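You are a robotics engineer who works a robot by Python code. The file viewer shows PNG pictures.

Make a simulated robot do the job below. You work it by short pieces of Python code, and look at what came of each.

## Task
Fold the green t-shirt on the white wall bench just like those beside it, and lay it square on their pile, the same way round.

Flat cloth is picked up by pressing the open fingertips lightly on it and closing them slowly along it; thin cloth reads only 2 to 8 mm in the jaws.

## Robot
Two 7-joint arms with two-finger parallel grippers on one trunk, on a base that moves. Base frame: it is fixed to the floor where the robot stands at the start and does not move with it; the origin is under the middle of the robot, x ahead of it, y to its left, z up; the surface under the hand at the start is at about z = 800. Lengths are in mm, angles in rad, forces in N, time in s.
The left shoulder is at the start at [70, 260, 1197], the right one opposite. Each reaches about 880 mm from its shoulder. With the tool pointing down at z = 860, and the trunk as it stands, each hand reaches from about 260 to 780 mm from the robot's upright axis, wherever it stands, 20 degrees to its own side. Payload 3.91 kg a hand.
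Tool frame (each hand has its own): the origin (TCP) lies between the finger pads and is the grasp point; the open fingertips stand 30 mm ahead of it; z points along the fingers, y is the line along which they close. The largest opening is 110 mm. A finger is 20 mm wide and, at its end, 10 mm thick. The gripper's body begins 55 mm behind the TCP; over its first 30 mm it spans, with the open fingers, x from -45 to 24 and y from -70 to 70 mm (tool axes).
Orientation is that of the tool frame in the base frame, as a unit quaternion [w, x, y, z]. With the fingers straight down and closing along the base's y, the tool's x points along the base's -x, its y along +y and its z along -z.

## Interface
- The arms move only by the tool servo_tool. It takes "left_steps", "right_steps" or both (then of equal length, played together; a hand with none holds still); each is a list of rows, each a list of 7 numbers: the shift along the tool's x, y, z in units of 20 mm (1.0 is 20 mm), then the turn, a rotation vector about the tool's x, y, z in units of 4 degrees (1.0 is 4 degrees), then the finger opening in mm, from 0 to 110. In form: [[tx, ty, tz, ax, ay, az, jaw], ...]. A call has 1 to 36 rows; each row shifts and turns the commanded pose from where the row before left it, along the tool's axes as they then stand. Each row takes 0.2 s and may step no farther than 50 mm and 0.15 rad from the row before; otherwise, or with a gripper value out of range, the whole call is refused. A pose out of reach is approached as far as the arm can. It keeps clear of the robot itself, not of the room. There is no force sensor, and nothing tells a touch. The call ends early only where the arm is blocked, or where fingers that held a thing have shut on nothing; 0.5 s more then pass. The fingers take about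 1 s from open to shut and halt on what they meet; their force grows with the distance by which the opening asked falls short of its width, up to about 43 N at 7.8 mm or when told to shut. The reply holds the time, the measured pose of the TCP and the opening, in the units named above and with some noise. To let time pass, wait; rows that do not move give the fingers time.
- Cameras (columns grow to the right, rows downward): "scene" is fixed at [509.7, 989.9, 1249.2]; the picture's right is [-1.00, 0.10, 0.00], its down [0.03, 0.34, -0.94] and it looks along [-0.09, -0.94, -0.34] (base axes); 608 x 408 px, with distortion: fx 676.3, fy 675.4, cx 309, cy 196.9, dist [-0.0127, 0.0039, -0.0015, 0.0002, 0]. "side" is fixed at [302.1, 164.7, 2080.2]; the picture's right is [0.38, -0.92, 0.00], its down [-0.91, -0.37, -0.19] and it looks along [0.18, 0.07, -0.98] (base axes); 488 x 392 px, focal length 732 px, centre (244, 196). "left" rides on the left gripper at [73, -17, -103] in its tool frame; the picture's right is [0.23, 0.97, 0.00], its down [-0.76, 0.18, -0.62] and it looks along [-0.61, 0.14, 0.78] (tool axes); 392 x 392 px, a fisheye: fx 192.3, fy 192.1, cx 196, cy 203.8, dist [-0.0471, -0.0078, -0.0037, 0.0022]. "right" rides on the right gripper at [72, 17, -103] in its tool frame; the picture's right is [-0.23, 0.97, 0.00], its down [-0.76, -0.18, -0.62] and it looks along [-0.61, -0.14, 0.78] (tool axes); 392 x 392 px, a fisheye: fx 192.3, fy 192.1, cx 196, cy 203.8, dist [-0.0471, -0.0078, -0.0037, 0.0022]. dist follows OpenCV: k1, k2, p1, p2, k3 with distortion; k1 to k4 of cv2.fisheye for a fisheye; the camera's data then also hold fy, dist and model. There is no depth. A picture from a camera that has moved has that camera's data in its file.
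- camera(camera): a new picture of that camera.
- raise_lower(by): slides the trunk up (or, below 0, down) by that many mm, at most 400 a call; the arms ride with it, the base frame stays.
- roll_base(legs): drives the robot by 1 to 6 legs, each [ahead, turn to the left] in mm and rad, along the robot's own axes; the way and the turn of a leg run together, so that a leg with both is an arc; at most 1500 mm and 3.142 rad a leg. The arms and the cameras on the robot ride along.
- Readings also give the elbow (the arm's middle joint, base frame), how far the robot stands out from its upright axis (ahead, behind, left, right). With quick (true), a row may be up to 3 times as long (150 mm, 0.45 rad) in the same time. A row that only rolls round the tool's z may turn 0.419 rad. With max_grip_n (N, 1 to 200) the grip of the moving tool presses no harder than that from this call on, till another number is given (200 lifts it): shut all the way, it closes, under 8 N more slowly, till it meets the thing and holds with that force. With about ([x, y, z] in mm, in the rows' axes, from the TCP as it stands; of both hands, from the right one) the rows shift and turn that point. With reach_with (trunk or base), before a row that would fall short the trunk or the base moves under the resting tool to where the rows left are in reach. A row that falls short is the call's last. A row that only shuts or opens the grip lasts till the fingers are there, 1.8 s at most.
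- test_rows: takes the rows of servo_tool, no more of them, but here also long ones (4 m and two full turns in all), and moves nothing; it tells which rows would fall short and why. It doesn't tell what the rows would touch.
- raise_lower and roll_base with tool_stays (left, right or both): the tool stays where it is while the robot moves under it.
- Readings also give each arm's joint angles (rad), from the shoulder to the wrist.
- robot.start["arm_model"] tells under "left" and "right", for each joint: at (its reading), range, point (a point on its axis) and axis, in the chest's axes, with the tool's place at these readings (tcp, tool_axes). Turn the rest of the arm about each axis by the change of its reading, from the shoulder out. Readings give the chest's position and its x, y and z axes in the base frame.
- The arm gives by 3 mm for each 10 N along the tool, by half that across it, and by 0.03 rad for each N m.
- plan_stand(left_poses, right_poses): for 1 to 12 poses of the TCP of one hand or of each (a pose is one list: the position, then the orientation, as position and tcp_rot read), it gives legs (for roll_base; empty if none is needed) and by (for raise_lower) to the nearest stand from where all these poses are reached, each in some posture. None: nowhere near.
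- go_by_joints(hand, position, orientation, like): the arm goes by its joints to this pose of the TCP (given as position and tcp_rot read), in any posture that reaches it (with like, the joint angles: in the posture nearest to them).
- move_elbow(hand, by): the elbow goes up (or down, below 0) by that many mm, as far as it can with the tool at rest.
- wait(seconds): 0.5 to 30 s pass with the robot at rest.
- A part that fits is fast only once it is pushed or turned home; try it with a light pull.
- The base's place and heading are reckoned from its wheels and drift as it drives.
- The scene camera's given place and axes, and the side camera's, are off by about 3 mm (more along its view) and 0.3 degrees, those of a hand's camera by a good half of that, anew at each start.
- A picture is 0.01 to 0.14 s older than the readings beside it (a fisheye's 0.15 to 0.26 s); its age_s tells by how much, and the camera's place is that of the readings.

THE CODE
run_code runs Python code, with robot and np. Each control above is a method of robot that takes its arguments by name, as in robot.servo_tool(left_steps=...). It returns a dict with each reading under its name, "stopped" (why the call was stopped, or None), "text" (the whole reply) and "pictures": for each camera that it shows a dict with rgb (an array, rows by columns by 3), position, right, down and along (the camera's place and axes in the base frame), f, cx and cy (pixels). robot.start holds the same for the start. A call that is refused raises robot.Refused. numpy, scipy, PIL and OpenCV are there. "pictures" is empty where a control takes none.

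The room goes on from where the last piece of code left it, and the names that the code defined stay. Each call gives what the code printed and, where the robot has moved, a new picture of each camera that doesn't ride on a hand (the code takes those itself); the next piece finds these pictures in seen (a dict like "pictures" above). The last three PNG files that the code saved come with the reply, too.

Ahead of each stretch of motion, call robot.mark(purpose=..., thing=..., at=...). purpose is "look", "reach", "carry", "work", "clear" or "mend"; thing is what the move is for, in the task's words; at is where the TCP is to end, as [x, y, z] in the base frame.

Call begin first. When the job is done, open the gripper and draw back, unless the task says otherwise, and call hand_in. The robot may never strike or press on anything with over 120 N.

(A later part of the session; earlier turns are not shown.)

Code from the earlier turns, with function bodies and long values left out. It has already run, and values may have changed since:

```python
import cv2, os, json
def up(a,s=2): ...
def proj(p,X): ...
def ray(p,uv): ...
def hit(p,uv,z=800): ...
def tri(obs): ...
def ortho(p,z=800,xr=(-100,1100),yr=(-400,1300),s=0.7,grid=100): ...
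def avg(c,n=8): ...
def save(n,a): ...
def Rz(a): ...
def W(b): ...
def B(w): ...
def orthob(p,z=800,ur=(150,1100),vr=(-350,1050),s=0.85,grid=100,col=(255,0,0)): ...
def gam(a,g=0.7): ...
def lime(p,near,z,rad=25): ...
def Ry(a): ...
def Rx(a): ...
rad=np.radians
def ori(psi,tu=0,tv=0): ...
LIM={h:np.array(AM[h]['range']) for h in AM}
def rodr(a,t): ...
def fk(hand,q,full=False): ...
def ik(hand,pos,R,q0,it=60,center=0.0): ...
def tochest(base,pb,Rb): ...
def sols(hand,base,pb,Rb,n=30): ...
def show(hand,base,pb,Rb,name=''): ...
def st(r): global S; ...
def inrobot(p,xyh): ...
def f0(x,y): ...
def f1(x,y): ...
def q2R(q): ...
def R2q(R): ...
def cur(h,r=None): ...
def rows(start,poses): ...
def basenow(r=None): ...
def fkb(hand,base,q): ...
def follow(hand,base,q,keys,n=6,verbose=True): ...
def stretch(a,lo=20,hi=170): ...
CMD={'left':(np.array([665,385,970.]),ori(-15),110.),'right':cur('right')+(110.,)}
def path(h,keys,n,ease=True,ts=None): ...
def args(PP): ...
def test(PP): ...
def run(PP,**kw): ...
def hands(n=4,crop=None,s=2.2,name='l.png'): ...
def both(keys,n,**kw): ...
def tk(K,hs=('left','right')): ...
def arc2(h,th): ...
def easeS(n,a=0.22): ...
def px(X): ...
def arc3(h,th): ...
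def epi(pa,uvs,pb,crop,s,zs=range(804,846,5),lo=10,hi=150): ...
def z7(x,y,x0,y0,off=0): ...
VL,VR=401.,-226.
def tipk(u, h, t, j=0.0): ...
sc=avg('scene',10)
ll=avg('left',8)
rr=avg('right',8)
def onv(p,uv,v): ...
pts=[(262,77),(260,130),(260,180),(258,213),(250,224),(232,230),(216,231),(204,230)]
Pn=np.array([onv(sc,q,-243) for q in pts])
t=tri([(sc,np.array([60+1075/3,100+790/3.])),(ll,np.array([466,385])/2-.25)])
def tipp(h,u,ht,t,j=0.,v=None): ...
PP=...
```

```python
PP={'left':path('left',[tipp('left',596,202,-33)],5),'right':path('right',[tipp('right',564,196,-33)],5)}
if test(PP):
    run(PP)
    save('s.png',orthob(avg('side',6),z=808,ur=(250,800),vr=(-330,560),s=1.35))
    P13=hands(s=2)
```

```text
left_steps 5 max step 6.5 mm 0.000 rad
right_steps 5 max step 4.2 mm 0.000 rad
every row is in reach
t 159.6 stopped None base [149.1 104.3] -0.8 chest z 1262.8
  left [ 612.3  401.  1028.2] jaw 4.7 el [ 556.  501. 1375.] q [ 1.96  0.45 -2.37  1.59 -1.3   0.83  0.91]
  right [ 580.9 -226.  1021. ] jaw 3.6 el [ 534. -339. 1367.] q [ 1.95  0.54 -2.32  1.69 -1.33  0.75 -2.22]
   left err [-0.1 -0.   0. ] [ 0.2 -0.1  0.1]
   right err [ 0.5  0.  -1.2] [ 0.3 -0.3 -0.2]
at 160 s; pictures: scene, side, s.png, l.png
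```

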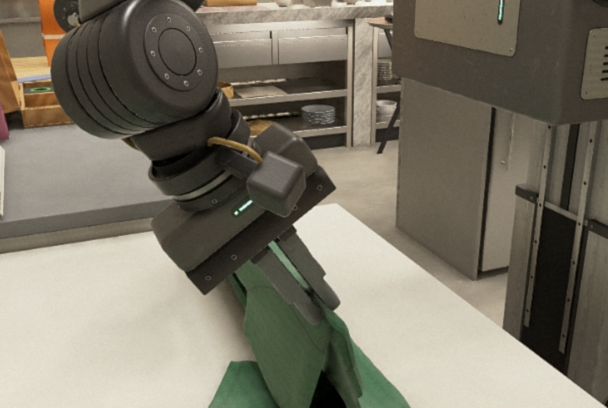

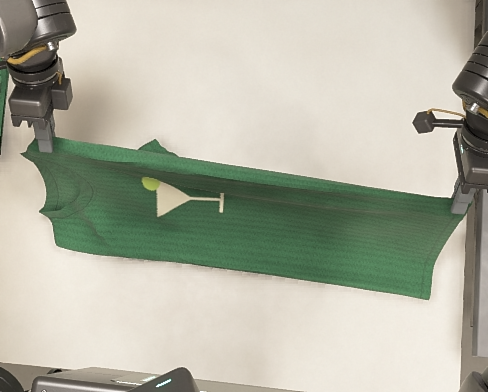

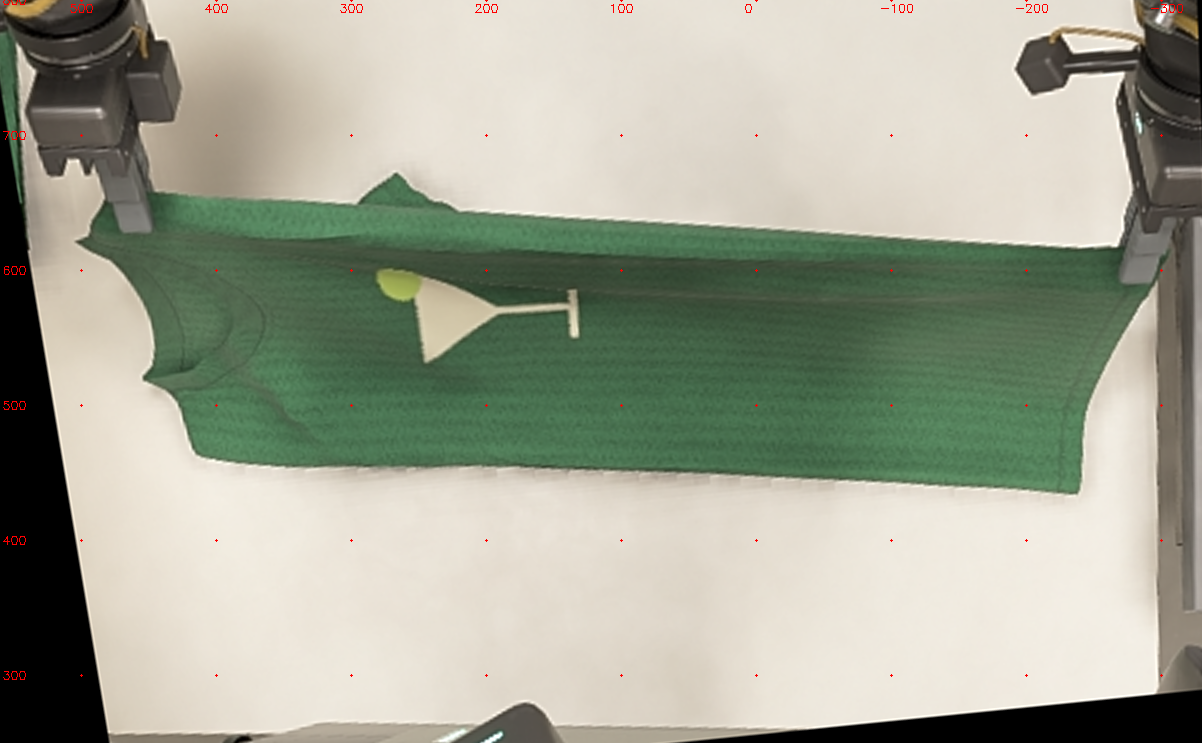

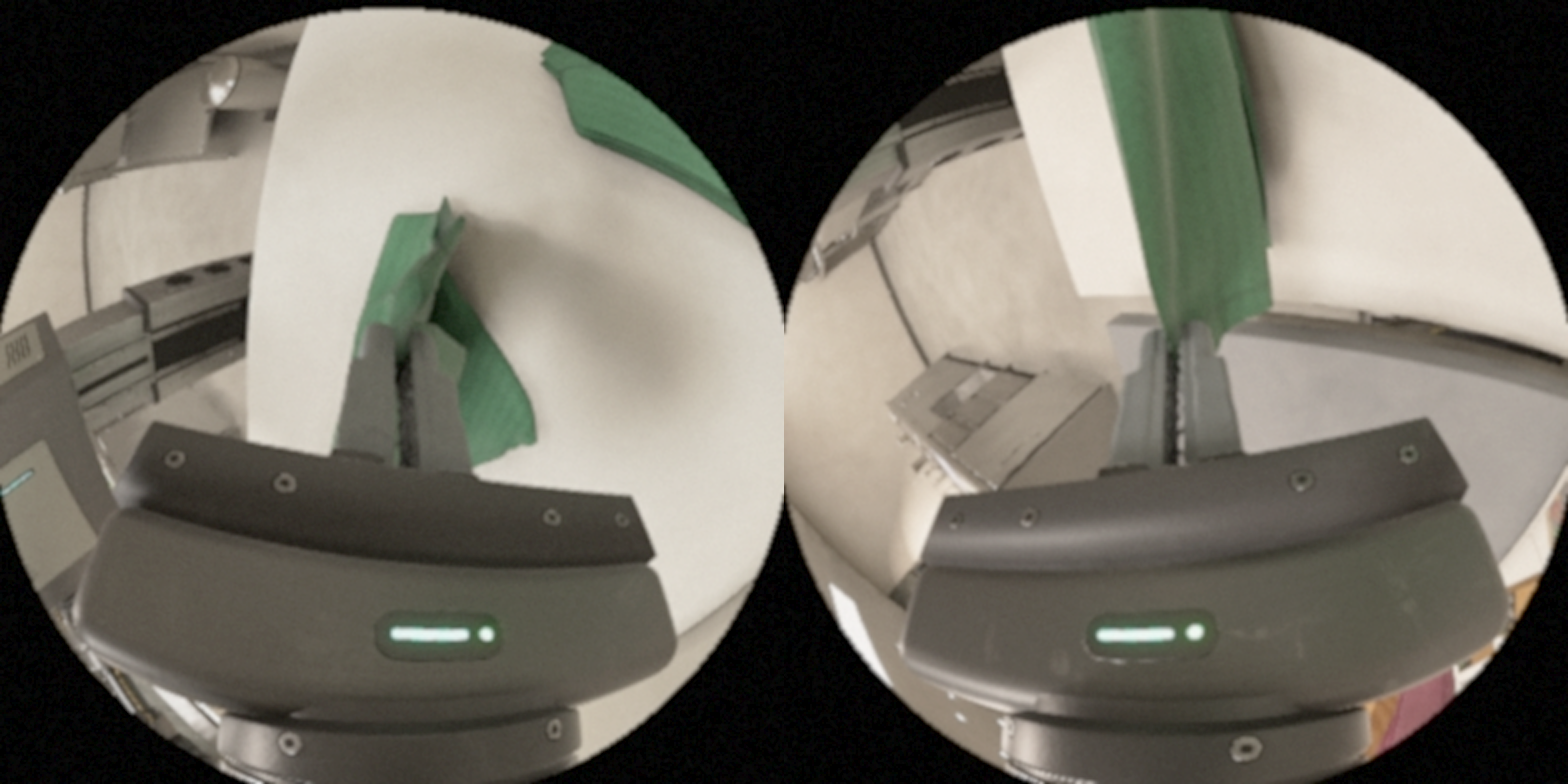

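```python
PP={'left':path('left',[tipp('left',602,170,-33),tipp('left',638,128,-34),tipp('left',684,85,-35)],10),
    'right':path('right',[tipp('right',574,168,-33),tipp('right',613,128,-34),tipp('right',660,85,-35)],10)}
if test(PP):
    run(PP)
    r=robot.raise_lower(by=-100,tool_stays='both'); st(r)
    for h in CMD: print(h,cur(h)[0]-CMD[h][0]); CMD[h]=(cur(h)[0],CMD[h][1],CMD[h][2])
    save('s.png',orthob(avg('side',6),z=808,ur=(350,900),vr=(-330,560),s=1.35))
    P13=hands(s=2)
    PP={'left':path('left',[tipp('left',720,45,-35),tipp('left',742,15,-35)],9),'right':path('right',[tipp('right',698,45,-35),tipp('right',721,13,-37)],9)}
    test(PP)
```

```text
left_steps 10 max step 20.4 mm 0.006 rad
right_steps 10 max step 19.8 mm 0.006 rad
left hand would fall short: row 9 (row 9: joint 3, 5 at its end (1 is at the shoulder); short by 15.0 mm and 0.017 rad; the last pose is in reach with the trunk moved by 100.0 mm; with reach_with the robot looks for a place from which the rows are in reach)
at 160 s; pictures: scene, side
```

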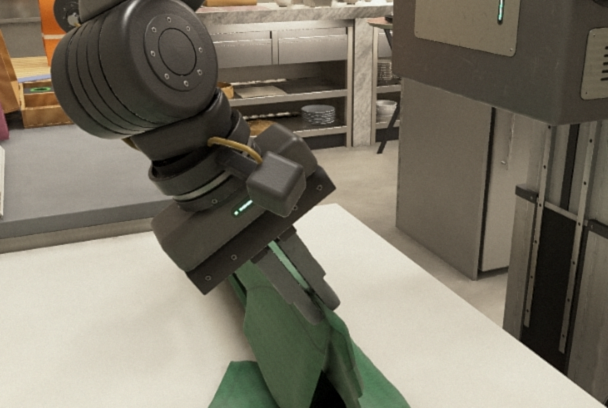

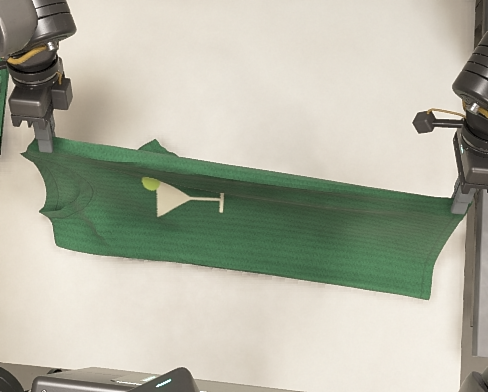

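```python
def endpath(t1,t2,t3,ue=742,n=20):
    return {'left':path('left',[tipp('left',602,170,t1),tipp('left',638,128,(t1+t2)/2),tipp('left',684,85,t2),tipp('left',ue-22,45,t3),tipp('left',ue,15,t3)],n),
    'right':path('right',[tipp('right',574,168,t1),tipp('right',613,128,(t1+t2)/2),tipp('right',660,85,t2),tipp('right',ue-44,45,t3),tipp('right',ue-21,13,t3)],n)}
for c in [(-30,-26,-25,742),(-28,-22,-22,742),(-28,-20,-18,742),(-30,-28,-28,730),(-28,-24,-24,730)]:
    print(c,robot.test_rows(**args(endpath(*c)))['text'][:260])
```

```text
(-30, -26, -25, 742) left hand would fall short: row 16, 17, 18, 19 (row 16: joint 3 at its end (1 is at the shoulder); short by 14.0 mm and 0.0 rad; another posture of the arm reaches the last pose; with reach_with the robot looks for a place from which the rows are in reach)
rig
(-28, -22, -22, 742) left hand would fall short: row 17, 18, 19 (row 17: joint 3 at its end (1 is at the shoulder); short by 3.0 mm and 0.0 rad; another posture of the arm reaches the last pose; with reach_with the robot looks for a place from which the rows are in reach)
right ha
(-28, -20, -18, 742) every row is in reach
(-30, -28, -28, 730) left hand would fall short: row 15, 16, 17, 18, 19 (row 15: joint 3 at its end (1 is at the shoulder); short by 7.0 mm and 0.0 rad; another posture of the arm reaches the last pose; with reach_with the robot looks for a place from which the rows are in reach)

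(-28, -24, -24, 730) left hand would fall short: row 18, 19 (row 18: joint 3 at its end (1 is at the shoulder); short by 9.0 mm and 0.0 rad; another posture of the arm reaches the last pose; with reach_with the robot looks for a place from which the rows are in reach)
right hand w
at 160 s; pictures: scene, side
```

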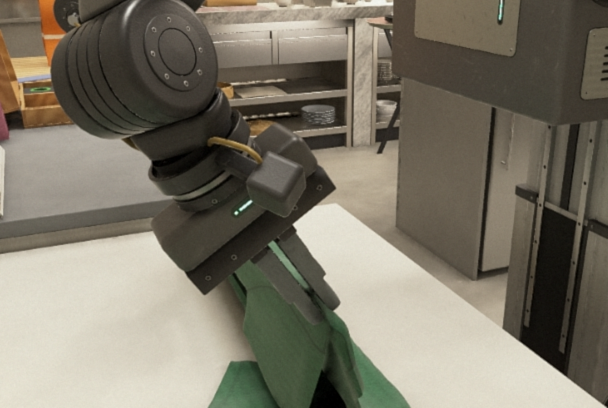

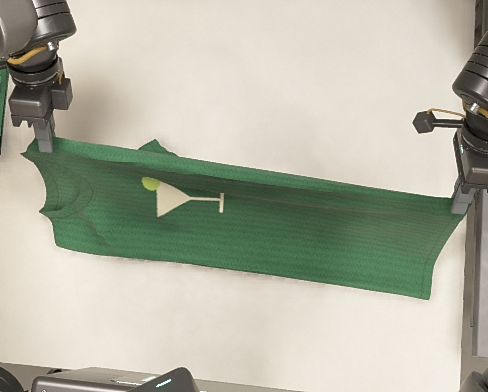

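```python
PP=endpath(-28,-20,-18,742,n=20)
run(PP)
save('s.png',orthob(avg('side',6),z=808,ur=(350,900),vr=(-330,560),s=1.35))
P13=hands(s=2)
```

```text
t 164.7 stopped None base [149.1 104.3] -0.8 chest z 1263.1
  left [751.6 400.4 844.6] jaw 4.7 el [ 594.  393. 1197.] q [ 1.46  0.15 -2.48  0.63 -1.14  0.82  0.59]
  right [ 729.9 -225.8  842.1] jaw 3.9 el [ 584. -228. 1209.] q [ 1.49  0.22 -2.42  0.77 -1.13  0.71 -2.54]
   left err [ 0.3 -0.6  0.1] [ 0.1 -0.2  0. ]
   right err [-0.4  0.2 -0.4] [-0.1  0.   0. ]
at 165 s; pictures: scene, side, s.png, l.png
```

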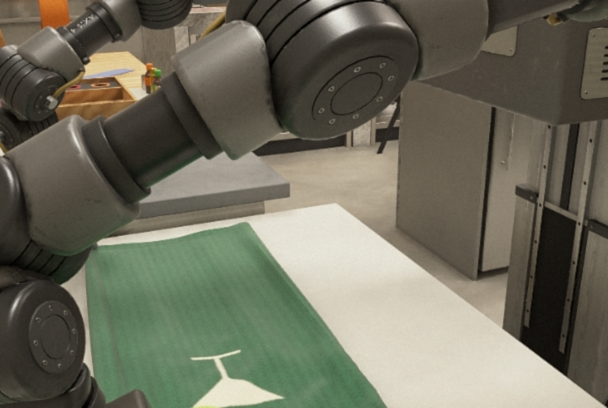

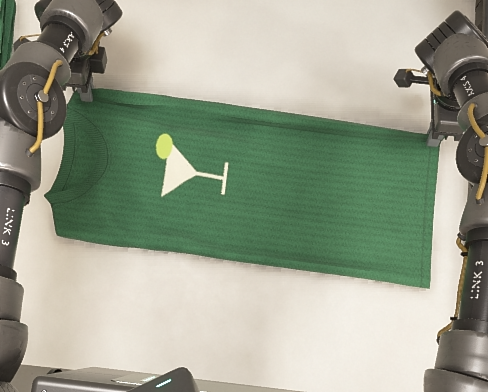

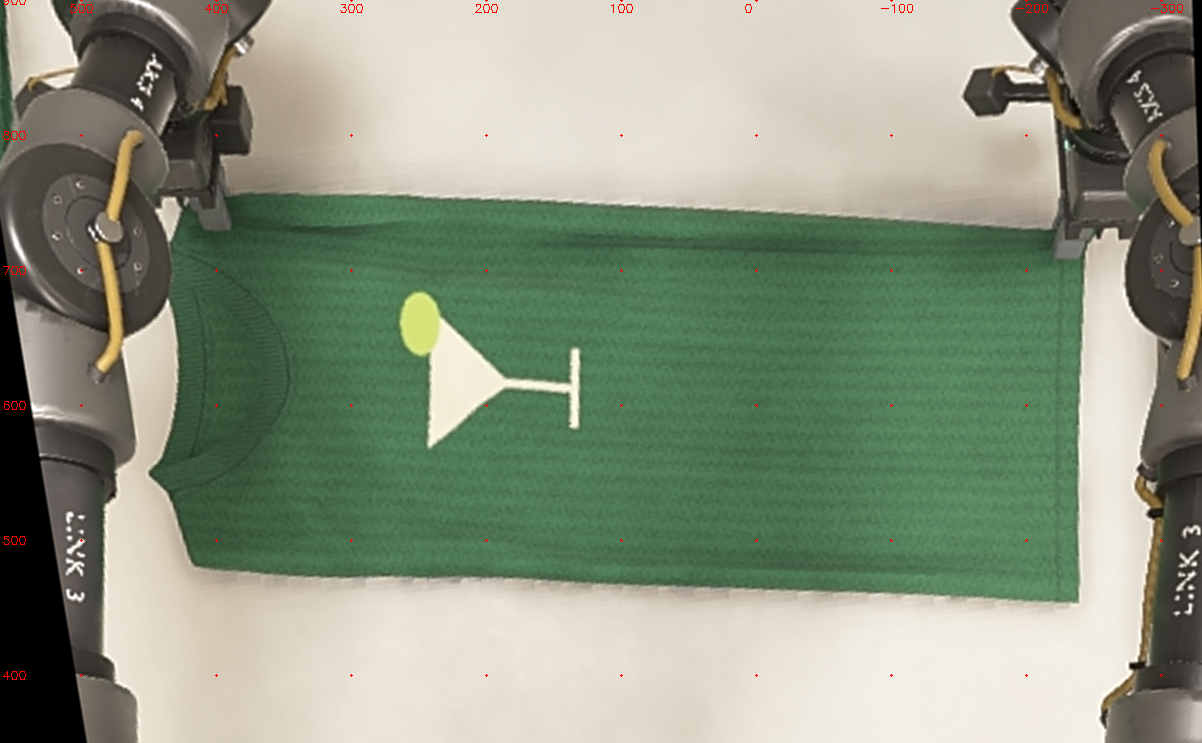

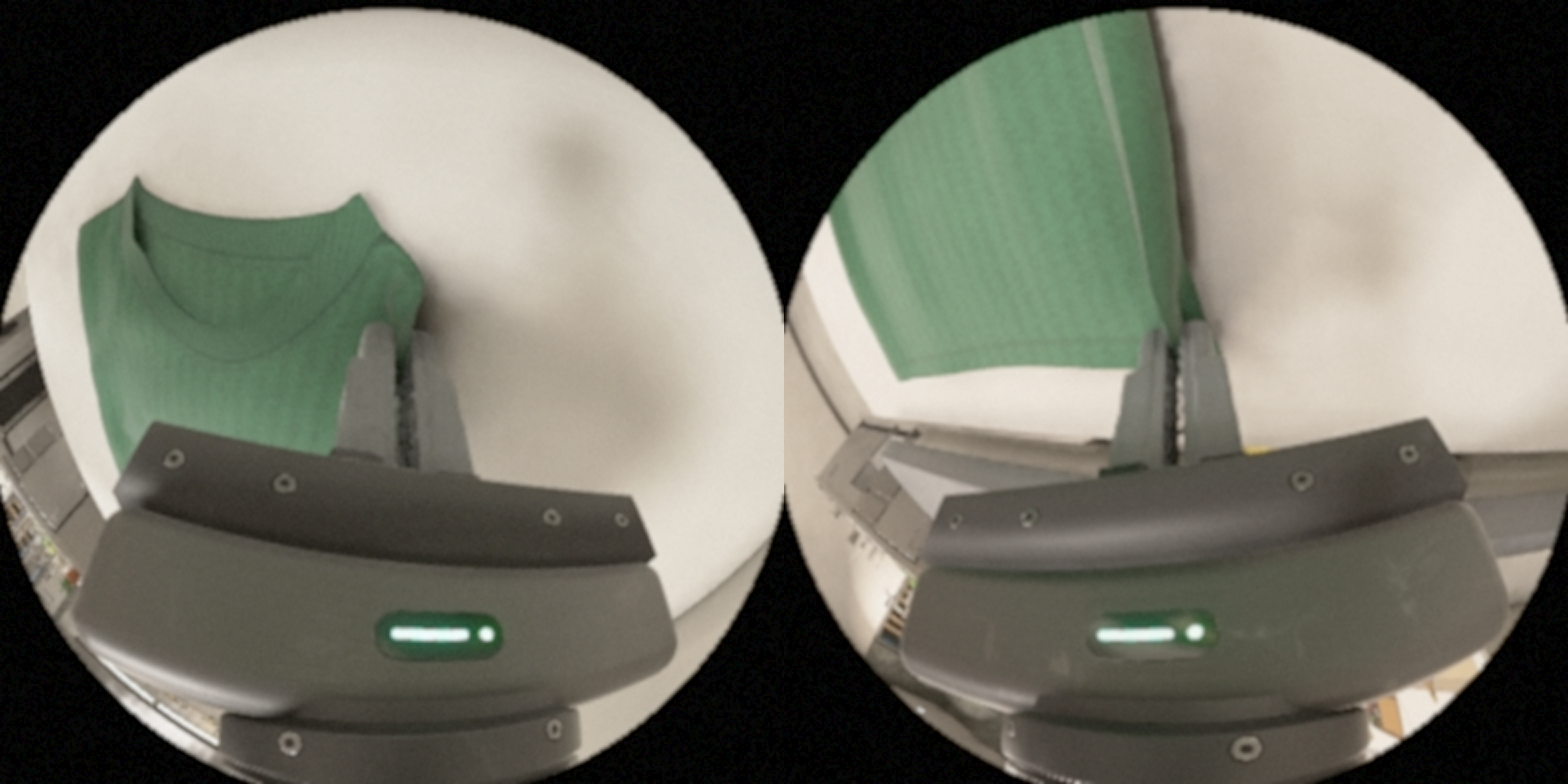

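```python
robot.mark(purpose='clear',thing='green t-shirt',at=W([756,398,900]).round().tolist())
Rl={}
for h in CMD:
    p=CMD[h][0]; Rl[h]=[(p+[3,0,0],ori(-90,-17),20),(p+[7,0,3],ori(-90,-15),36),(p+[9,0,16],ori(-90,-13),44),(p+[8,0,38],ori(-90,-10),50)]
keep=dict(CMD)
for h in CMD: CMD[h]=Rl[h][-1]
Q={'left':path('left',[((745,340,925),ori(-108,-4),58),((712,140,925),ori(-168),64),((706,88,885),ori(-182),64)],19),
   'right':path('right',[((705,-180,925),ori(-108,-4),58),((550,45,925),ori(-168),64),((516,95,885),ori(-182),64)],19)}
CMD.update(keep)
if test({h:Rl[h]+Q[h] for h in Q}):
    run({h:Rl[h]+Q[h][:4] for h in Q})
    sd=avg('side',8); save('s.png',orthob(sd,z=808,ur=(350,900),vr=(-330,560),s=1.35))
    P14=hands(s=2)
```

```text
left_steps 23 max step 23.3 mm 0.109 rad
right_steps 23 max step 30.6 mm 0.109 rad
every row is in reach
t 167.2 stopped None base [149.1 104.3] -0.8 chest z 1262.4
  left [749.8 361.3 917.4] jaw 54.9 el [ 585.  471. 1272.] q [ 1.64  0.38 -2.1   1.2  -1.2   0.31  0.65]
  right [ 717.8 -197.9  916.4] jaw 55.1 el [ 560. -315. 1281.] q [ 1.67  0.48 -2.12  1.36 -1.15  0.27 -2.06]
   left err [ 0.  -0.5  0.4] [ 0.  -0.1 -0.2]
   right err [-0.1  0.  -0.3] [ 0.3 -0.2 -0.1]
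at 167 s; pictures: scene, side, s.png, l.png
```

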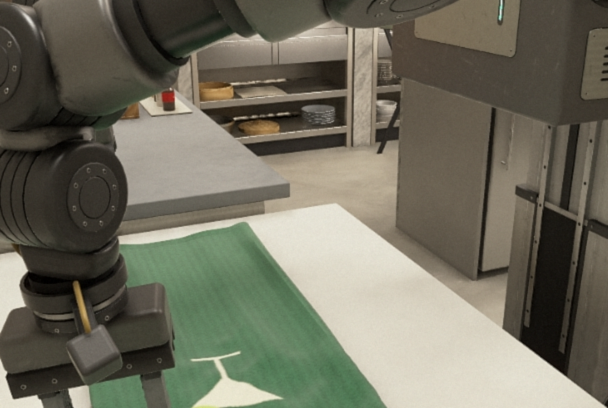

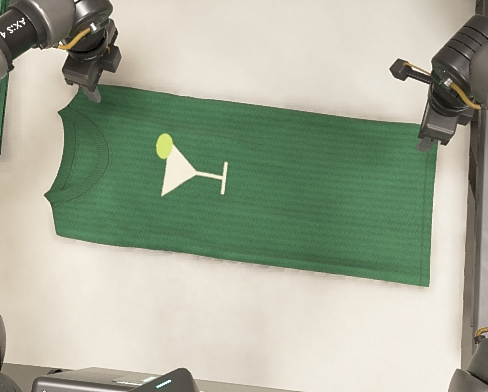

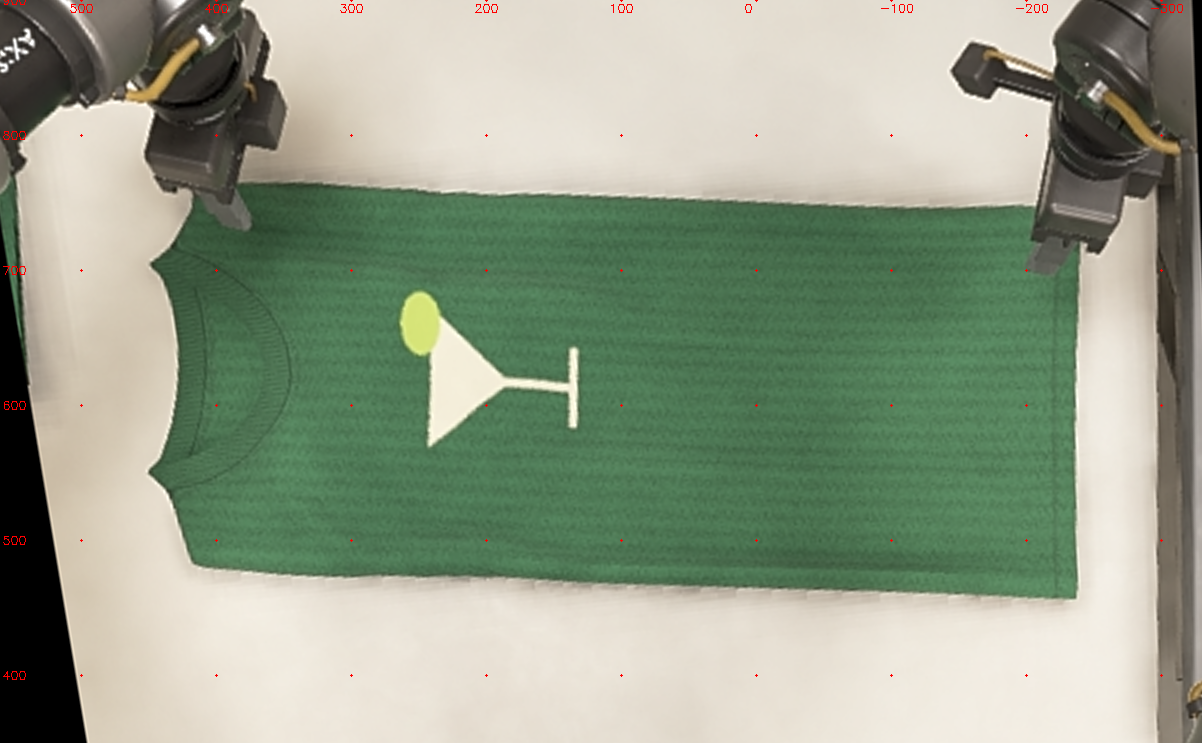

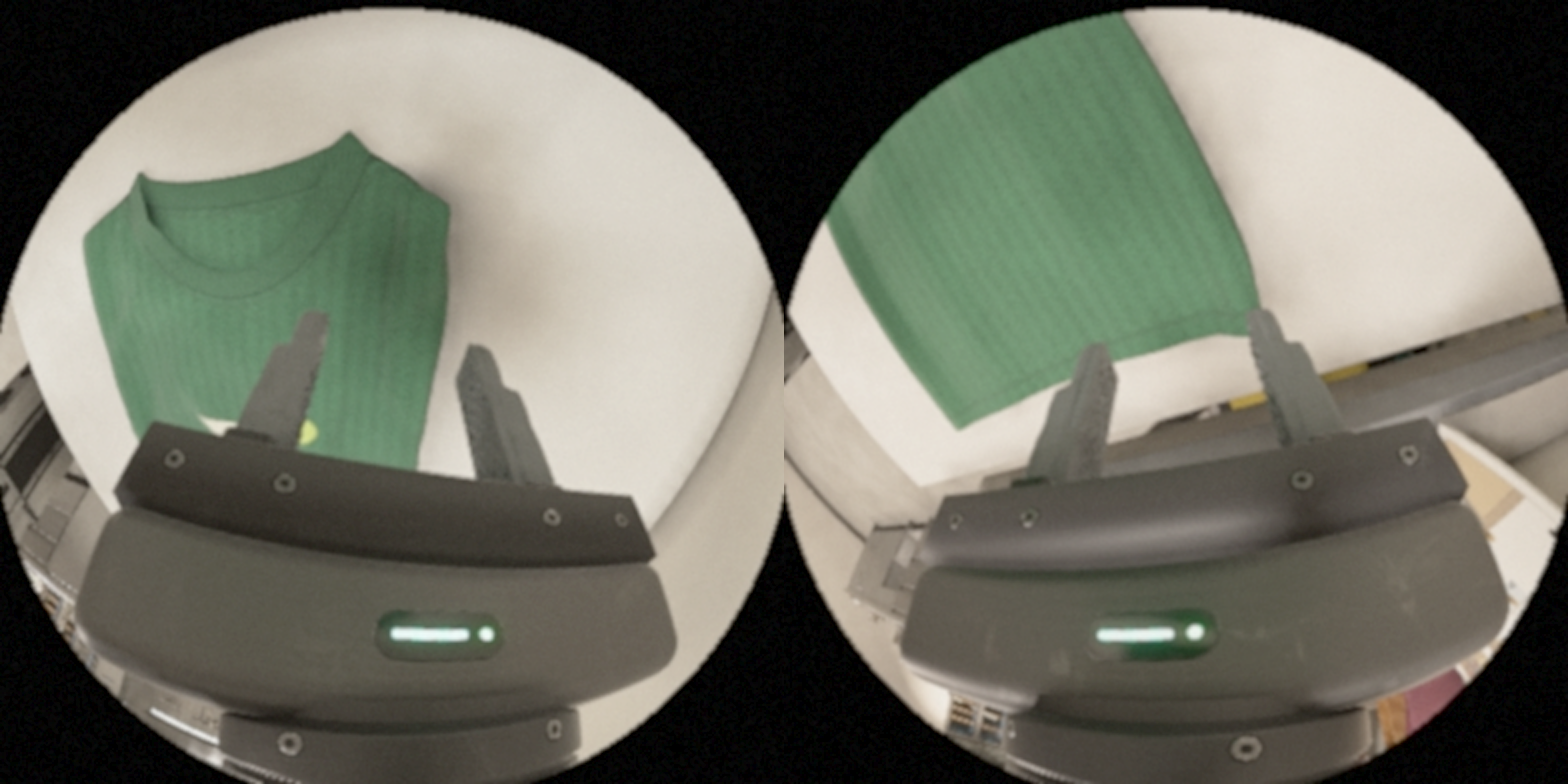

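```python
def ikfix(hand,pos,R,q0,q3,it=40):
    q=np.array(q0,float); q[2]=q3; idx=[0,1,3,4,5,6]
    for k in range(it):
        p,Rt,pts,axs=fk(hand,q,True); e=np.r_[(pos-p)/300,cv2.Rodrigues(R@Rt.T)[0].ravel()]
        if np.linalg.norm(e)<1e-3: break
        J=np.r_[np.cross(axs,p-pts).T/300,axs.T][:,idx]; dq=J.T@np.linalg.solve(J@J.T+1e-3*np.eye(6),e)
        q[idx]+=dq*min(1,0.5/np.abs(dq).max())
    q[6]=(q[6]+np.pi)%(2*np.pi)-np.pi
    return q,np.linalg.norm(e)
def scan(hand,base,tip,R,fam):
    p=np.array(tip,float)-30*R[:,2]; pc,Rc=tochest(base,p,R); out=[]
    for q3 in ([-2.53,-2.4,-2.25,-2.1,-1.9,-1.7,-1.5] if fam=='up' else [-0.9,-0.45,0,0.45]):
        q,e=ikfix(hand,pc,Rc,[1.8,0.4,q3,1.4,-1.1,0.3,0.8 if hand=='left' else -2.2] if fam=='up' else [0.7,0.1,q3,1.2,0,-1.5,0],q3)
        m=np.minimum(q-LIM[hand][:,0],LIM[hand][:,1]-q)[:6].min()
        if e<2e-3 and m>0.02: out.append((q3,round(m,2),fkb(hand,base,q)[2][3].round(),round(q[6],1)))
    return out
def brief(o): return 'NONE' if not o else 'q3 %.1f..%.1f elv %d..%d elz %d m %.2f q7 %.1f'%(o[0][0],o[-1][0],min(x[2][1] for x in o),max(x[2][1] for x in o),o[0][2][2],max(x[1] for x in o),o[0][3])
def layk(s,t):  # s: way along the pile from the collar end
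    h=1215-s; c=np.array([560+s*0.998,681+s*0.07]); n=np.array([-0.07,0.998])*92
    R=Rz(rad(4))@ori(-90,t); return np.r_[c+n,max(h,866)],np.r_[c-n,max(h,866)],R
for base in [(268,450,15),(275,420,12),(262,400,20),(100,400,15),(20,380,15)]:
  for zs in (1230,1400):
    print('base',base,zs)
    for s,t in [(0,-20),(0,10),(110,0),(220,0),(330,0),(330,-12)]:
        l,r_,R=layk(s,t); b=base+(zs,)
        print('  ',s,t,'| L up',brief(scan('left',b,l,R,'up')),'| R up',brief(scan('right',b,r_,R,'up')))
```

```text
base (268, 450, 15) 1230
   0 -20 | L up q3 -2.5..-2.1 elv 846..910 elz 1567 m 0.23 q7 1.2 | R up q3 -2.5..-1.5 elv 314..359 elz 1562 m 0.38 q7 -0.2
   0 10 | L up q3 -2.2..-1.7 elv 929..982 elz 1545 m 0.13 q7 1.5 | R up q3 -1.9..-1.5 elv 328..348 elz 1580 m 0.28 q7 -0.7
   110 0 | L up q3 -2.5..-1.9 elv 874..955 elz 1520 m 0.32 q7 1.3 | R up q3 -2.5..-1.7 elv 353..405 elz 1529 m 0.31 q7 -0.7
   220 0 | L up q3 -2.5..-1.9 elv 858..919 elz 1417 m 0.32 q7 1.2 | R up q3 -2.5..-1.9 elv 373..413 elz 1421 m 0.27 q7 -1.1
   330 0 | L up q3 -2.5..-2.1 elv 784..799 elz 1263 m 0.31 q7 0.9 | R up q3 -2.5..-2.4 elv 441..451 elz 1246 m 0.05 q7 -1.7
   330 -12 | L up NONE | R up NONE
base (268, 450, 15) 1400
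   0 -20 | L up q3 -2.5..-1.9 elv 892..973 elz 1657 m 0.30 q7 1.4 | R up q3 -2.5..-1.5 elv 357..424 elz 1670 m 0.35 q7 -0.5
   0 10 | L up NONE | R up q3 -1.9..-1.7 elv 415..416 elz 1663 m 0.14 q7 -0.5
   110 0 | L up q3 -2.5..-1.9 elv 901..973 elz 1574 m 0.34 q7 1.4 | R up q3 -2.4..-1.7 elv 375..432 elz 1581 m 0.28 q7 -0.9
   220 0 | L up q3 -2.5..-1.7 elv 864..919 elz 1456 m 0.40 q7 1.1 | R up q3 -2.5..-1.7 elv 380..430 elz 1449 m 0.25 q7 -1.2
   330 0 | L up NONE | R up NONE
   330 -12 | L up NONE | R up NONE
base (275, 420, 12) 1230
   0 -20 | L up q3 -2.5..-2.2 elv 853..895 elz 1555 m 0.17 q7 1.1 | R up q3 -2.5..-1.5 elv 313..357 elz 1542 m 0.25 q7 -0.0
   0 10 | L up q3 -2.1..-1.9 elv 952..968 elz 1501 m 0.09 q7 1.4 | R up q3 -1.9..-1.5 elv 324..342 elz 1571 m 0.17 q7 -0.7
   110 0 | L up q3 -2.5..-1.9 elv 885..954 elz 1506 m 0.32 q7 1.3 | R up q3 -2.2..-1.7 elv 350..366 elz 1503 m 0.17 q7 -0.9
   220 0 | L up q3 -2.5..-1.9 elv 863..919 elz 1415 m 0.32 q7 1.1 | R up q3 -2.4..-1.9 elv 377..394 elz 1392 m 0.13 q7 -1.2
   330 0 | L up q3 -2.5..-1.9 elv 803..813 elz 1279 m 0.32 q7 0.9 | R up NONE
   330 -12 | L up NONE | R up NONE
base (275, 420, 12) 1400
   0 -20 | L up q3 -2.5..-1.9 elv 904..971 elz 1641 m 0.25 q7 1.3 | R up q3 -2.2..-1.5 elv 351..376 elz 1641 m 0.21 q7 -0.6
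   0 10 | L up NONE | R up q3 -1.7..-1.7 elv 398..398 elz 1608 m 0.03 q7 -0.6
   110 0 | L up q3 -2.5..-1.9 elv 911..971 elz 1563 m 0.32 q7 1.3 | R up q3 -2.2..-1.7 elv 369..402 elz 1551 m 0.14 q7 -0.9
   220 0 | L up q3 -2.5..-1.7 elv 866..918 elz 1458 m 0.40 q7 1.1 | R up q3 -2.2..-1.7 elv 388..402 elz 1398 m 0.10 q7 -1.5
   330 0 | L up NONE | R up NONE
   330 -12 | L up NONE | R up NONE
base (262, 400, 20) 1230
   0 -20 | L up q3 -2.5..-2.4 elv 802..824 elz 1554 m 0.17 q7 0.9 | R up q3 -2.5..-1.5 elv 310..343 elz 1550 m 0.34 q7 -0.1
   0 10 | L up q3 -2.4..-1.9 elv 873..935 elz 1548 m 0.23 q7 1.3 | R up q3 -2.1..-1.5 elv 324..353 elz 1577 m 0.23 q7 -0.6
   110 0 | L up q3 -2.5..-1.9 elv 840..916 elz 1505 m 0.32 q7 1.2 | R up q3 -2.5..-1.7 elv 350..384 elz 1518 m 0.29 q7 -0.7
   220 0 | L up q3 -2.5..-1.9 elv 819..869 elz 1398 m 0.32 q7 1.0 | R up q3 -2.5..-1.9 elv 372..399 elz 1407 m 0.25 q7 -1.1
   330 0 | L up NONE | R up NONE
   330 -12 | L up NONE | R up NONE
base (262, 400, 20) 1400
   0 -20 | L up q3 -2.5..-2.1 elv 859..920 elz 1644 m 0.31 q7 1.2 | R up q3 -2.5..-1.5 elv 355..403 elz 1658 m 0.32 q7 -0.4
   0 10 | L up q3 -2.5..-1.9 elv 901..975 elz 1663 m 0.04 q7 1.4 | R up q3 -1.9..-1.7 elv 404..407 elz 1644 m 0.12 q7 -0.5
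   110 0 | L up q3 -2.5..-1.9 elv 873..939 elz 1565 m 0.34 q7 1.2 | R up q3 -2.4..-1.7 elv 373..417 elz 1569 m 0.27 q7 -0.8
   220 0 | L up q3 -2.5..-1.7 elv 826..865 elz 1440 m 0.38 q7 1.0 | R up q3 -2.5..-1.7 elv 382..419 elz 1438 m 0.22 q7 -1.2
   330 0 | L up NONE | R up NONE
   330 -12 | L up NONE | R up NONE
base (100, 400, 15) 1230
   0 -20 | L up NONE | R up q3 -2.5..-2.5 elv 344..344 elz 1474 m 0.04 q7 -0.6
   0 10 | L up q3 -2.5..-2.1 elv 825..878 elz 1542 m 0.32 q7 1.1 | R up q3 -2.5..-1.9 elv 341..357 elz 1538 m 0.15 q7 -0.8
   110 0 | L up q3 -2.5..-2.2 elv 783..799 elz 1433 m 0.17 q7 0.8 | R up q3 -2.5..-2.5 elv 390..390 elz 1412 m 0.03 q7 -1.4
   220 0 | L up NONE | R up NONE
   330 0 | L up NONE | R up NONE
   330 -12 | L up NONE | R up NONE
base (100, 400, 15) 1400
   0 -20 | L up q3 -2.5..-2.4 elv 799..812 elz 1585 m 0.17 q7 0.8 | R up q3 -2.5..-2.1 elv 367..377 elz 1581 m 0.13 q7 -0.9
   0 10 | L up q3 -2.5..-1.9 elv 867..935 elz 1636 m 0.33 q7 1.2 | R up q3 -2.2..-1.9 elv 352..371 elz 1625 m 0.20 q7 -1.0
   110 0 | L up q3 -2.5..-1.9 elv 808..842 elz 1510 m 0.32 q7 1.0 | R up q3 -2.5..-2.1 elv 397..402 elz 1486 m 0.07 q7 -1.4
   220 0 | L up NONE | R up NONE
   330 0 | L up NONE | R up NONE
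   330 -12 | L up NONE | R up NONE
base (20, 380, 15) 1230
   0 -20 | L up NONE | R up NONE
   0 10 | L up q3 -2.5..-2.1 elv 784..820 elz 1510 m 0.21 q7 0.9 | R up NONE
   110 0 | L up NONE | R up NONE
   220 0 | L up NONE | R up NONE
   330 0 | L up NONE | R up NONE
   330 -12 | L up NONE | R up NONE
base (20, 380, 15) 1400
   0 -20 | L up NONE | R up NONE
   0 10 | L up q3 -2.5..-1.9 elv 826..883 elz 1608 m 0.32 q7 1.1 | R up q3 -2.4..-1.9 elv 356..370 elz 1587 m 0.11 q7 -1.2
   110 0 | L up NONE | R up NONE
   220 0 | L up NONE | R up NONE
   330 0 | L up NONE | R up NONE
   330 -12 | L up NONE | R up NONE
at 167 s; pictures: none, as the robot has not moved
```

```python
def layk(s,t,tv=0,half=100):
    h=1222-s; c=np.array([560+s*0.998,681+s*0.07]); n=np.array([-0.07,0.998])*half
    R=Rz(rad(4))@ori(-90,t,tv); return np.r_[c+n,max(h,880)],np.r_[c-n,max(h,880)],R
for base,ks in [((60,560,0),[(0,20),(0,40),(80,25),(160,15),(200,15)]),((120,560,0),[(0,30),(0,45),(160,15),(200,10)]),((290,560,0),[(160,15),(200,5),(260,-5),(320,0),(320,-12),(320,-20)]),((285,570,5),[(160,15),(200,5),(260,-5),(320,0),(320,-12),(320,-20)])]:
  for zs in (1200,1300,1420):
    print('base',base,zs)
    for s,t in ks:
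        l,r_,R=layk(s,t); b=base+(zs,)
        print('  ',s,t,'| L dn',brief(scan('left',b,l,R,'dn')),'| R up',brief(scan('right',b,r_,R,'up')))
b=basenow()
for zs in (1263,1330,1400):
    print('grasp',zs,brief(scan('left',b[:3]+(zs,),(716,88,804),ori(178),'dn')),'|',brief(scan('right',b[:3]+(zs,),(512,96,804),ori(178),'up')))
```

```text
base (60, 560, 0) 1200
   0 20 | L dn NONE | R up q3 -2.5..-1.7 elv 345..416 elz 1540 m 0.30 q7 -1.1
   0 40 | L dn NONE | R up q3 -2.2..-1.7 elv 336..391 elz 1550 m 0.35 q7 -1.1
   80 25 | L dn NONE | R up q3 -2.5..-1.7 elv 354..427 elz 1493 m 0.28 q7 -1.3
   160 15 | L dn NONE | R up q3 -2.5..-1.9 elv 432..440 elz 1380 m 0.11 q7 -1.6
   200 15 | L dn NONE | R up NONE
base (60, 560, 0) 1300
   0 20 | L dn NONE | R up q3 -2.5..-1.7 elv 339..436 elz 1617 m 0.34 q7 -1.1
   0 40 | L dn NONE | R up q3 -2.4..-1.7 elv 354..456 elz 1621 m 0.30 q7 -1.0
   80 25 | L dn NONE | R up q3 -2.5..-1.7 elv 348..438 elz 1549 m 0.28 q7 -1.2
   160 15 | L dn NONE | R up q3 -2.5..-1.7 elv 417..438 elz 1426 m 0.16 q7 -1.6
   200 15 | L dn q3 0.0..0.0 elv 805..805 elz 1071 m 0.04 q7 -1.4 | R up NONE
base (60, 560, 0) 1420
   0 20 | L dn NONE | R up q3 -2.4..-1.7 elv 345..430 elz 1672 m 0.28 q7 -1.1
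   0 40 | L dn NONE | R up q3 -2.2..-1.9 elv 391..451 elz 1652 m 0.15 q7 -0.9
   80 25 | L dn NONE | R up q3 -2.5..-1.7 elv 348..444 elz 1586 m 0.27 q7 -1.3
   160 15 | L dn q3 -0.5..0.0 elv 805..848 elz 1153 m 0.12 q7 -1.9 | R up q3 -2.5..-1.5 elv 423..443 elz 1452 m 0.15 q7 -1.7
   200 15 | L dn q3 0.0..0.0 elv 814..814 elz 1152 m 0.32 q7 -1.2 | R up NONE
base (120, 560, 0) 1200
   0 30 | L dn NONE | R up q3 -2.1..-1.7 elv 333..363 elz 1556 m 0.24 q7 -1.1
   0 45 | L dn NONE | R up q3 -1.9..-1.7 elv 351..364 elz 1551 m 0.20 q7 -1.0
   160 15 | L dn NONE | R up q3 -2.5..-1.9 elv 383..431 elz 1431 m 0.23 q7 -1.4
   200 10 | L dn NONE | R up q3 -2.5..-1.9 elv 433..441 elz 1363 m 0.11 q7 -1.6
base (120, 560, 0) 1300
   0 30 | L dn NONE | R up q3 -2.2..-1.7 elv 353..420 elz 1636 m 0.30 q7 -1.0
   0 45 | L dn NONE | R up q3 -2.1..-1.7 elv 395..443 elz 1627 m 0.18 q7 -0.8
   160 15 | L dn NONE | R up q3 -2.5..-1.7 elv 373..435 elz 1473 m 0.23 q7 -1.4
   200 10 | L dn NONE | R up q3 -2.5..-1.7 elv 427..443 elz 1400 m 0.14 q7 -1.6
base (120, 560, 0) 1420
   0 30 | L dn NONE | R up q3 -2.2..-1.9 elv 399..461 elz 1686 m 0.21 q7 -0.8
   0 45 | L dn NONE | R up NONE
   160 15 | L dn NONE | R up q3 -2.5..-1.5 elv 373..437 elz 1497 m 0.26 q7 -1.5
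   200 10 | L dn q3 -0.5..0.5 elv 768..845 elz 1143 m 0.13 q7 -2.0 | R up q3 -2.5..-1.5 elv 445..456 elz 1415 m 0.07 q7 -1.7
base (290, 560, 0) 1200
   160 15 | L dn NONE | R up q3 -2.4..-1.7 elv 357..448 elz 1508 m 0.30 q7 -1.0
   200 5 | L dn NONE | R up q3 -2.5..-1.7 elv 358..449 elz 1464 m 0.30 q7 -1.1
   260 -5 | L dn NONE | R up q3 -2.5..-1.9 elv 403..439 elz 1371 m 0.18 q7 -1.3
   320 0 | L dn NONE | R up q3 -2.5..-1.9 elv 439..449 elz 1294 m 0.10 q7 -1.6
   320 -12 | L dn NONE | R up NONE
   320 -20 | L dn NONE | R up NONE
base (290, 560, 0) 1300
   160 15 | L dn NONE | R up q3 -2.2..-1.7 elv 370..435 elz 1529 m 0.26 q7 -1.0
   200 5 | L dn NONE | R up q3 -2.4..-1.7 elv 361..434 elz 1484 m 0.27 q7 -1.2
   260 -5 | L dn NONE | R up q3 -2.5..-1.9 elv 407..444 elz 1394 m 0.17 q7 -1.4
   320 0 | L dn NONE | R up q3 -2.4..-2.1 elv 455..460 elz 1290 m 0.04 q7 -1.9
   320 -12 | L dn NONE | R up NONE
   320 -20 | L dn NONE | R up NONE
base (290, 560, 0) 1420
   160 15 | L dn NONE | R up q3 -2.2..-1.9 elv 384..435 elz 1519 m 0.18 q7 -1.1
   200 5 | L dn NONE | R up q3 -2.5..-1.7 elv 364..456 elz 1506 m 0.23 q7 -1.2
   260 -5 | L dn NONE | R up q3 -2.5..-1.5 elv 433..451 elz 1398 m 0.12 q7 -1.6
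   320 0 | L dn q3 0.0..0.0 elv 813..813 elz 1099 m 0.26 q7 -1.4 | R up NONE
   320 -12 | L dn q3 0.0..0.0 elv 811..811 elz 1132 m 0.18 q7 -1.5 | R up NONE
   320 -20 | L dn q3 0.0..0.0 elv 811..811 elz 1165 m 0.17 q7 -1.5 | R up NONE
base (285, 570, 5) 1200
   160 15 | L dn NONE | R up q3 -2.5..-1.7 elv 360..468 elz 1518 m 0.39 q7 -0.9
   200 5 | L dn NONE | R up q3 -2.5..-1.7 elv 356..443 elz 1472 m 0.38 q7 -1.1
   260 -5 | L dn NONE | R up q3 -2.5..-1.9 elv 391..437 elz 1383 m 0.34 q7 -1.4
   320 0 | L dn NONE | R up q3 -2.5..-1.9 elv 417..447 elz 1312 m 0.28 q7 -1.5
   320 -12 | L dn NONE | R up q3 -2.5..-2.5 elv 473..473 elz 1257 m 0.04 q7 -1.9
   320 -20 | L dn NONE | R up NONE
base (285, 570, 5) 1300
   160 15 | L dn NONE | R up q3 -2.4..-1.9 elv 388..465 elz 1549 m 0.30 q7 -0.9
   200 5 | L dn NONE | R up q3 -2.5..-1.7 elv 361..456 elz 1503 m 0.37 q7 -1.1
   260 -5 | L dn NONE | R up q3 -2.5..-1.9 elv 395..443 elz 1406 m 0.33 q7 -1.4
   320 0 | L dn NONE | R up q3 -2.5..-1.7 elv 431..454 elz 1327 m 0.25 q7 -1.6
   320 -12 | L dn NONE | R up NONE
   320 -20 | L dn NONE | R up NONE
base (285, 570, 5) 1420
   160 15 | L dn NONE | R up q3 -2.4..-1.9 elv 391..471 elz 1546 m 0.30 q7 -1.0
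   200 5 | L dn NONE | R up q3 -2.5..-1.7 elv 364..458 elz 1510 m 0.36 q7 -1.2
   260 -5 | L dn NONE | R up q3 -2.5..-1.7 elv 411..451 elz 1414 m 0.28 q7 -1.6
   320 0 | L dn q3 0.0..0.0 elv 831..831 elz 1126 m 0.34 q7 -1.0 | R up q3 -2.5..-2.4 elv 478..482 elz 1315 m 0.09 q7 -1.9
   320 -12 | L dn q3 0.0..0.0 elv 828..828 elz 1167 m 0.29 q7 -1.2 | R up NONE
   320 -20 | L dn NONE | R up NONE
grasp 1263 q3 -0.5..-0.5 elv 237..237 elz 983 m 0.11 q7 -2.8 | q3 -2.5..-1.9 elv -119..-12 elz 1303 m 0.29 q7 0.5
grasp 1330 q3 -0.9..-0.9 elv 250..250 elz 1149 m 0.18 q7 -1.3 | q3 -2.5..-1.7 elv -135..-29 elz 1291 m 0.31 q7 0.4
grasp 1400 q3 -0.5..-0.5 elv 241..241 elz 1147 m 0.13 q7 -2.3 | q3 -2.5..-1.5 elv -139..-42 elz 1285 m 0.31 q7 0.3
at 167 s; pictures: none, as the robot has not moved
```

```python
print(S['text'])
ps=avg('side',6); pc=avg('scene',6)
save('a.png',up(ps['rgb'],2)); save('b.png',up(pc['rgb'],2))
save('c.png',orthob(ps,803,(350,950),(-350,600),1.3,50))
print({h:[(k[0].round(),k[2]) for k in Q[h]] for h in Q})
print(LIM)
print(robot.start['arm_model']['left'])
```

```text
t: 167.2
left_position: [615.3, 560.4, 917.4]
left_tcp_rot: [-0.029, 0.676, 0.735, -0.044]
left_gripper_width: 54.9
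left_joint angles: [1.641, 0.379, -2.096, 1.203, -1.196, 0.314, 0.649]
left_elbow: [426.0, 618.0, 1272.0]
right_position: [744.4, 15.4, 916.4]
right_tcp_rot: [-0.03, 0.676, 0.736, -0.042]
right_gripper_width: 55.1
right_joint angles: [1.669, 0.48, -2.119, 1.363, -1.154, 0.271, -2.059]
right_elbow: [627.0, -142.0, 1281.0]
left joints allow a turn about the tool's z of: [3.84, -2.443]
right joints allow a turn about the tool's z of: [5.061, -1.047]
trunk travel left (down, up): [-773.0, 167.0]
robot x, y, heading: [113.1, 142.6, 0.276]
stands out: [680.0, 280.0, 460.0, 500.0]
chest position: [113.0, 139.0, 1262.4]
chest axes: [[0.9619, 0.2734, 0.0], [-0.2734, 0.9619, 0.0003], [0.0, -0.0003, 1.0]]
{'left': [(array([758., 398., 885.]), np.float64(50.0)), (array([757., 391., 892.]), np.float64(50.0)), (array([754., 379., 903.]), np.float64(50.0)), (array([750., 362., 917.]), np.float64(55.16)), (array([745., 342., 925.]), np.float64(55.16)), (array([741., 321., 925.]), np.float64(58.57)), (array([737., 301., 925.]), np.float64(58.57)), (array([734., 281., 925.]), np.float64(58.57)), (array([730., 261., 925.]), np.float64(58.57)), (array([727., 240., 925.]), np.float64(58.57)), (array([723., 219., 925.]), np.float64(58.57)), (array([720., 199., 925.]), np.float64(58.57)), (array([717., 177., 925.]), np.float64(58.57)), (array([714., 156., 925.]), np.float64(58.57)), (array([711., 134., 924.]), np.float64(58.57)), (array([709., 114., 911.]), np.float64(58.57)), (array([707., 100., 897.]), np.float64(58.57)), (array([706.,  92., 889.]), np.float64(58.57)), (array([706.,  88., 885.]), np.float64(64.0))], 'right': [(array([ 737., -224.,  884.]), np.float64(50.0)), (array([ 733., -219.,  891.]), np.float64(50.0)), (array([ 727., -211.,  902.]), np.float64(50.0)), (array([ 718., -198.,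  917.]), np.float64(55.16)), (array([ 706., -181.,  925.]), np.float64(55.16)), (array([ 693., -163.,  925.]), np.float64(58.57)), (array([ 678., -142.,  925.]), np.float64(58.57)), (array([ 663., -119.,  925.]), np.float64(58.57)), (array([646., -96., 925.]), np.float64(58.57)), (array([629., -71., 925.]), np.float64(58.57)), (array([612., -46., 925.]), np.float64(58.57)), (array([595., -21., 925.]), np.float64(58.57)), (array([578.,   4., 925.]), np.float64(58.57)), (array([561.,  28., 925.]), np.float64(58.57)), (array([546.,  51., 924.]), np.float64(58.57)), (array([533.,  70., 911.]), np.float64(58.57)), (array([524.,  83., 897.]), np.float64(58.57)), (array([518.,  91., 889.]), np.float64(58.57)), (array([516.,  95., 885.]), np.float64(64.0))]}
{'left': array([[-1.15192,  2.96706],
       [-0.40143,  2.56563],
       [-2.56563,  2.56563],
       [ 0.03491,  2.51327],
       [-1.46608,  1.46608],
       [-2.00713,  2.00713],
       [-3.00197,  3.00197]]), 'right': array([[-1.15192,  2.96706],
       [-0.40143,  2.56563],
       [-2.56563,  2.56563],
       [ 0.03491,  2.51327],
       [-1.46608,  1.46608],
       [-2.00713,  2.00713],
       [-3.00197,  3.00197]])}
{'at': [-0.02601, 2.2417, 0.19303, 2.1759, -1.25524, 0.61907, 2.35689], 'range': [[-1.15192, 2.96706], [-0.40143, 2.56563], [-2.56563, 2.56563], [0.03491, 2.51327], [-1.46608, 1.46608], [-2.00713, 2.00713], [-3.00197, 3.00197]], 'point': [[69.9, 187.5, 0.1], [69.9, 259.9, 0.1], [71.7, 348.8, 70.7], [106.5, 552.5, 239.3], [310.2, 444.2, 199.0], [342.1, 476.1, 136.0], [342.2, 476.1, 81.0]], 'axis': [[0.0, -1.0, -0.0002], [0.9997, 0.0, -0.026], [-0.0161, -0.7831, -0.6217], [0.1719, 0.6103, -0.7733], [-0.5736, -0.5761, -0.5822], [-0.708, 0.7062, -0.0014], [-0.0027, -0.0008, 1.0]], 'slides': [False, False, False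, False, False, False, False], 'tcp': [342.6, 476.2, -54.0], 'tool_axes': [[-1.0, -0.002, -0.0027], [-0.002, 1.0, 0.0008], [0.0027, 0.0008, -1.0]]}
at 167 s; pictures: a.png, b.png, c.png
```

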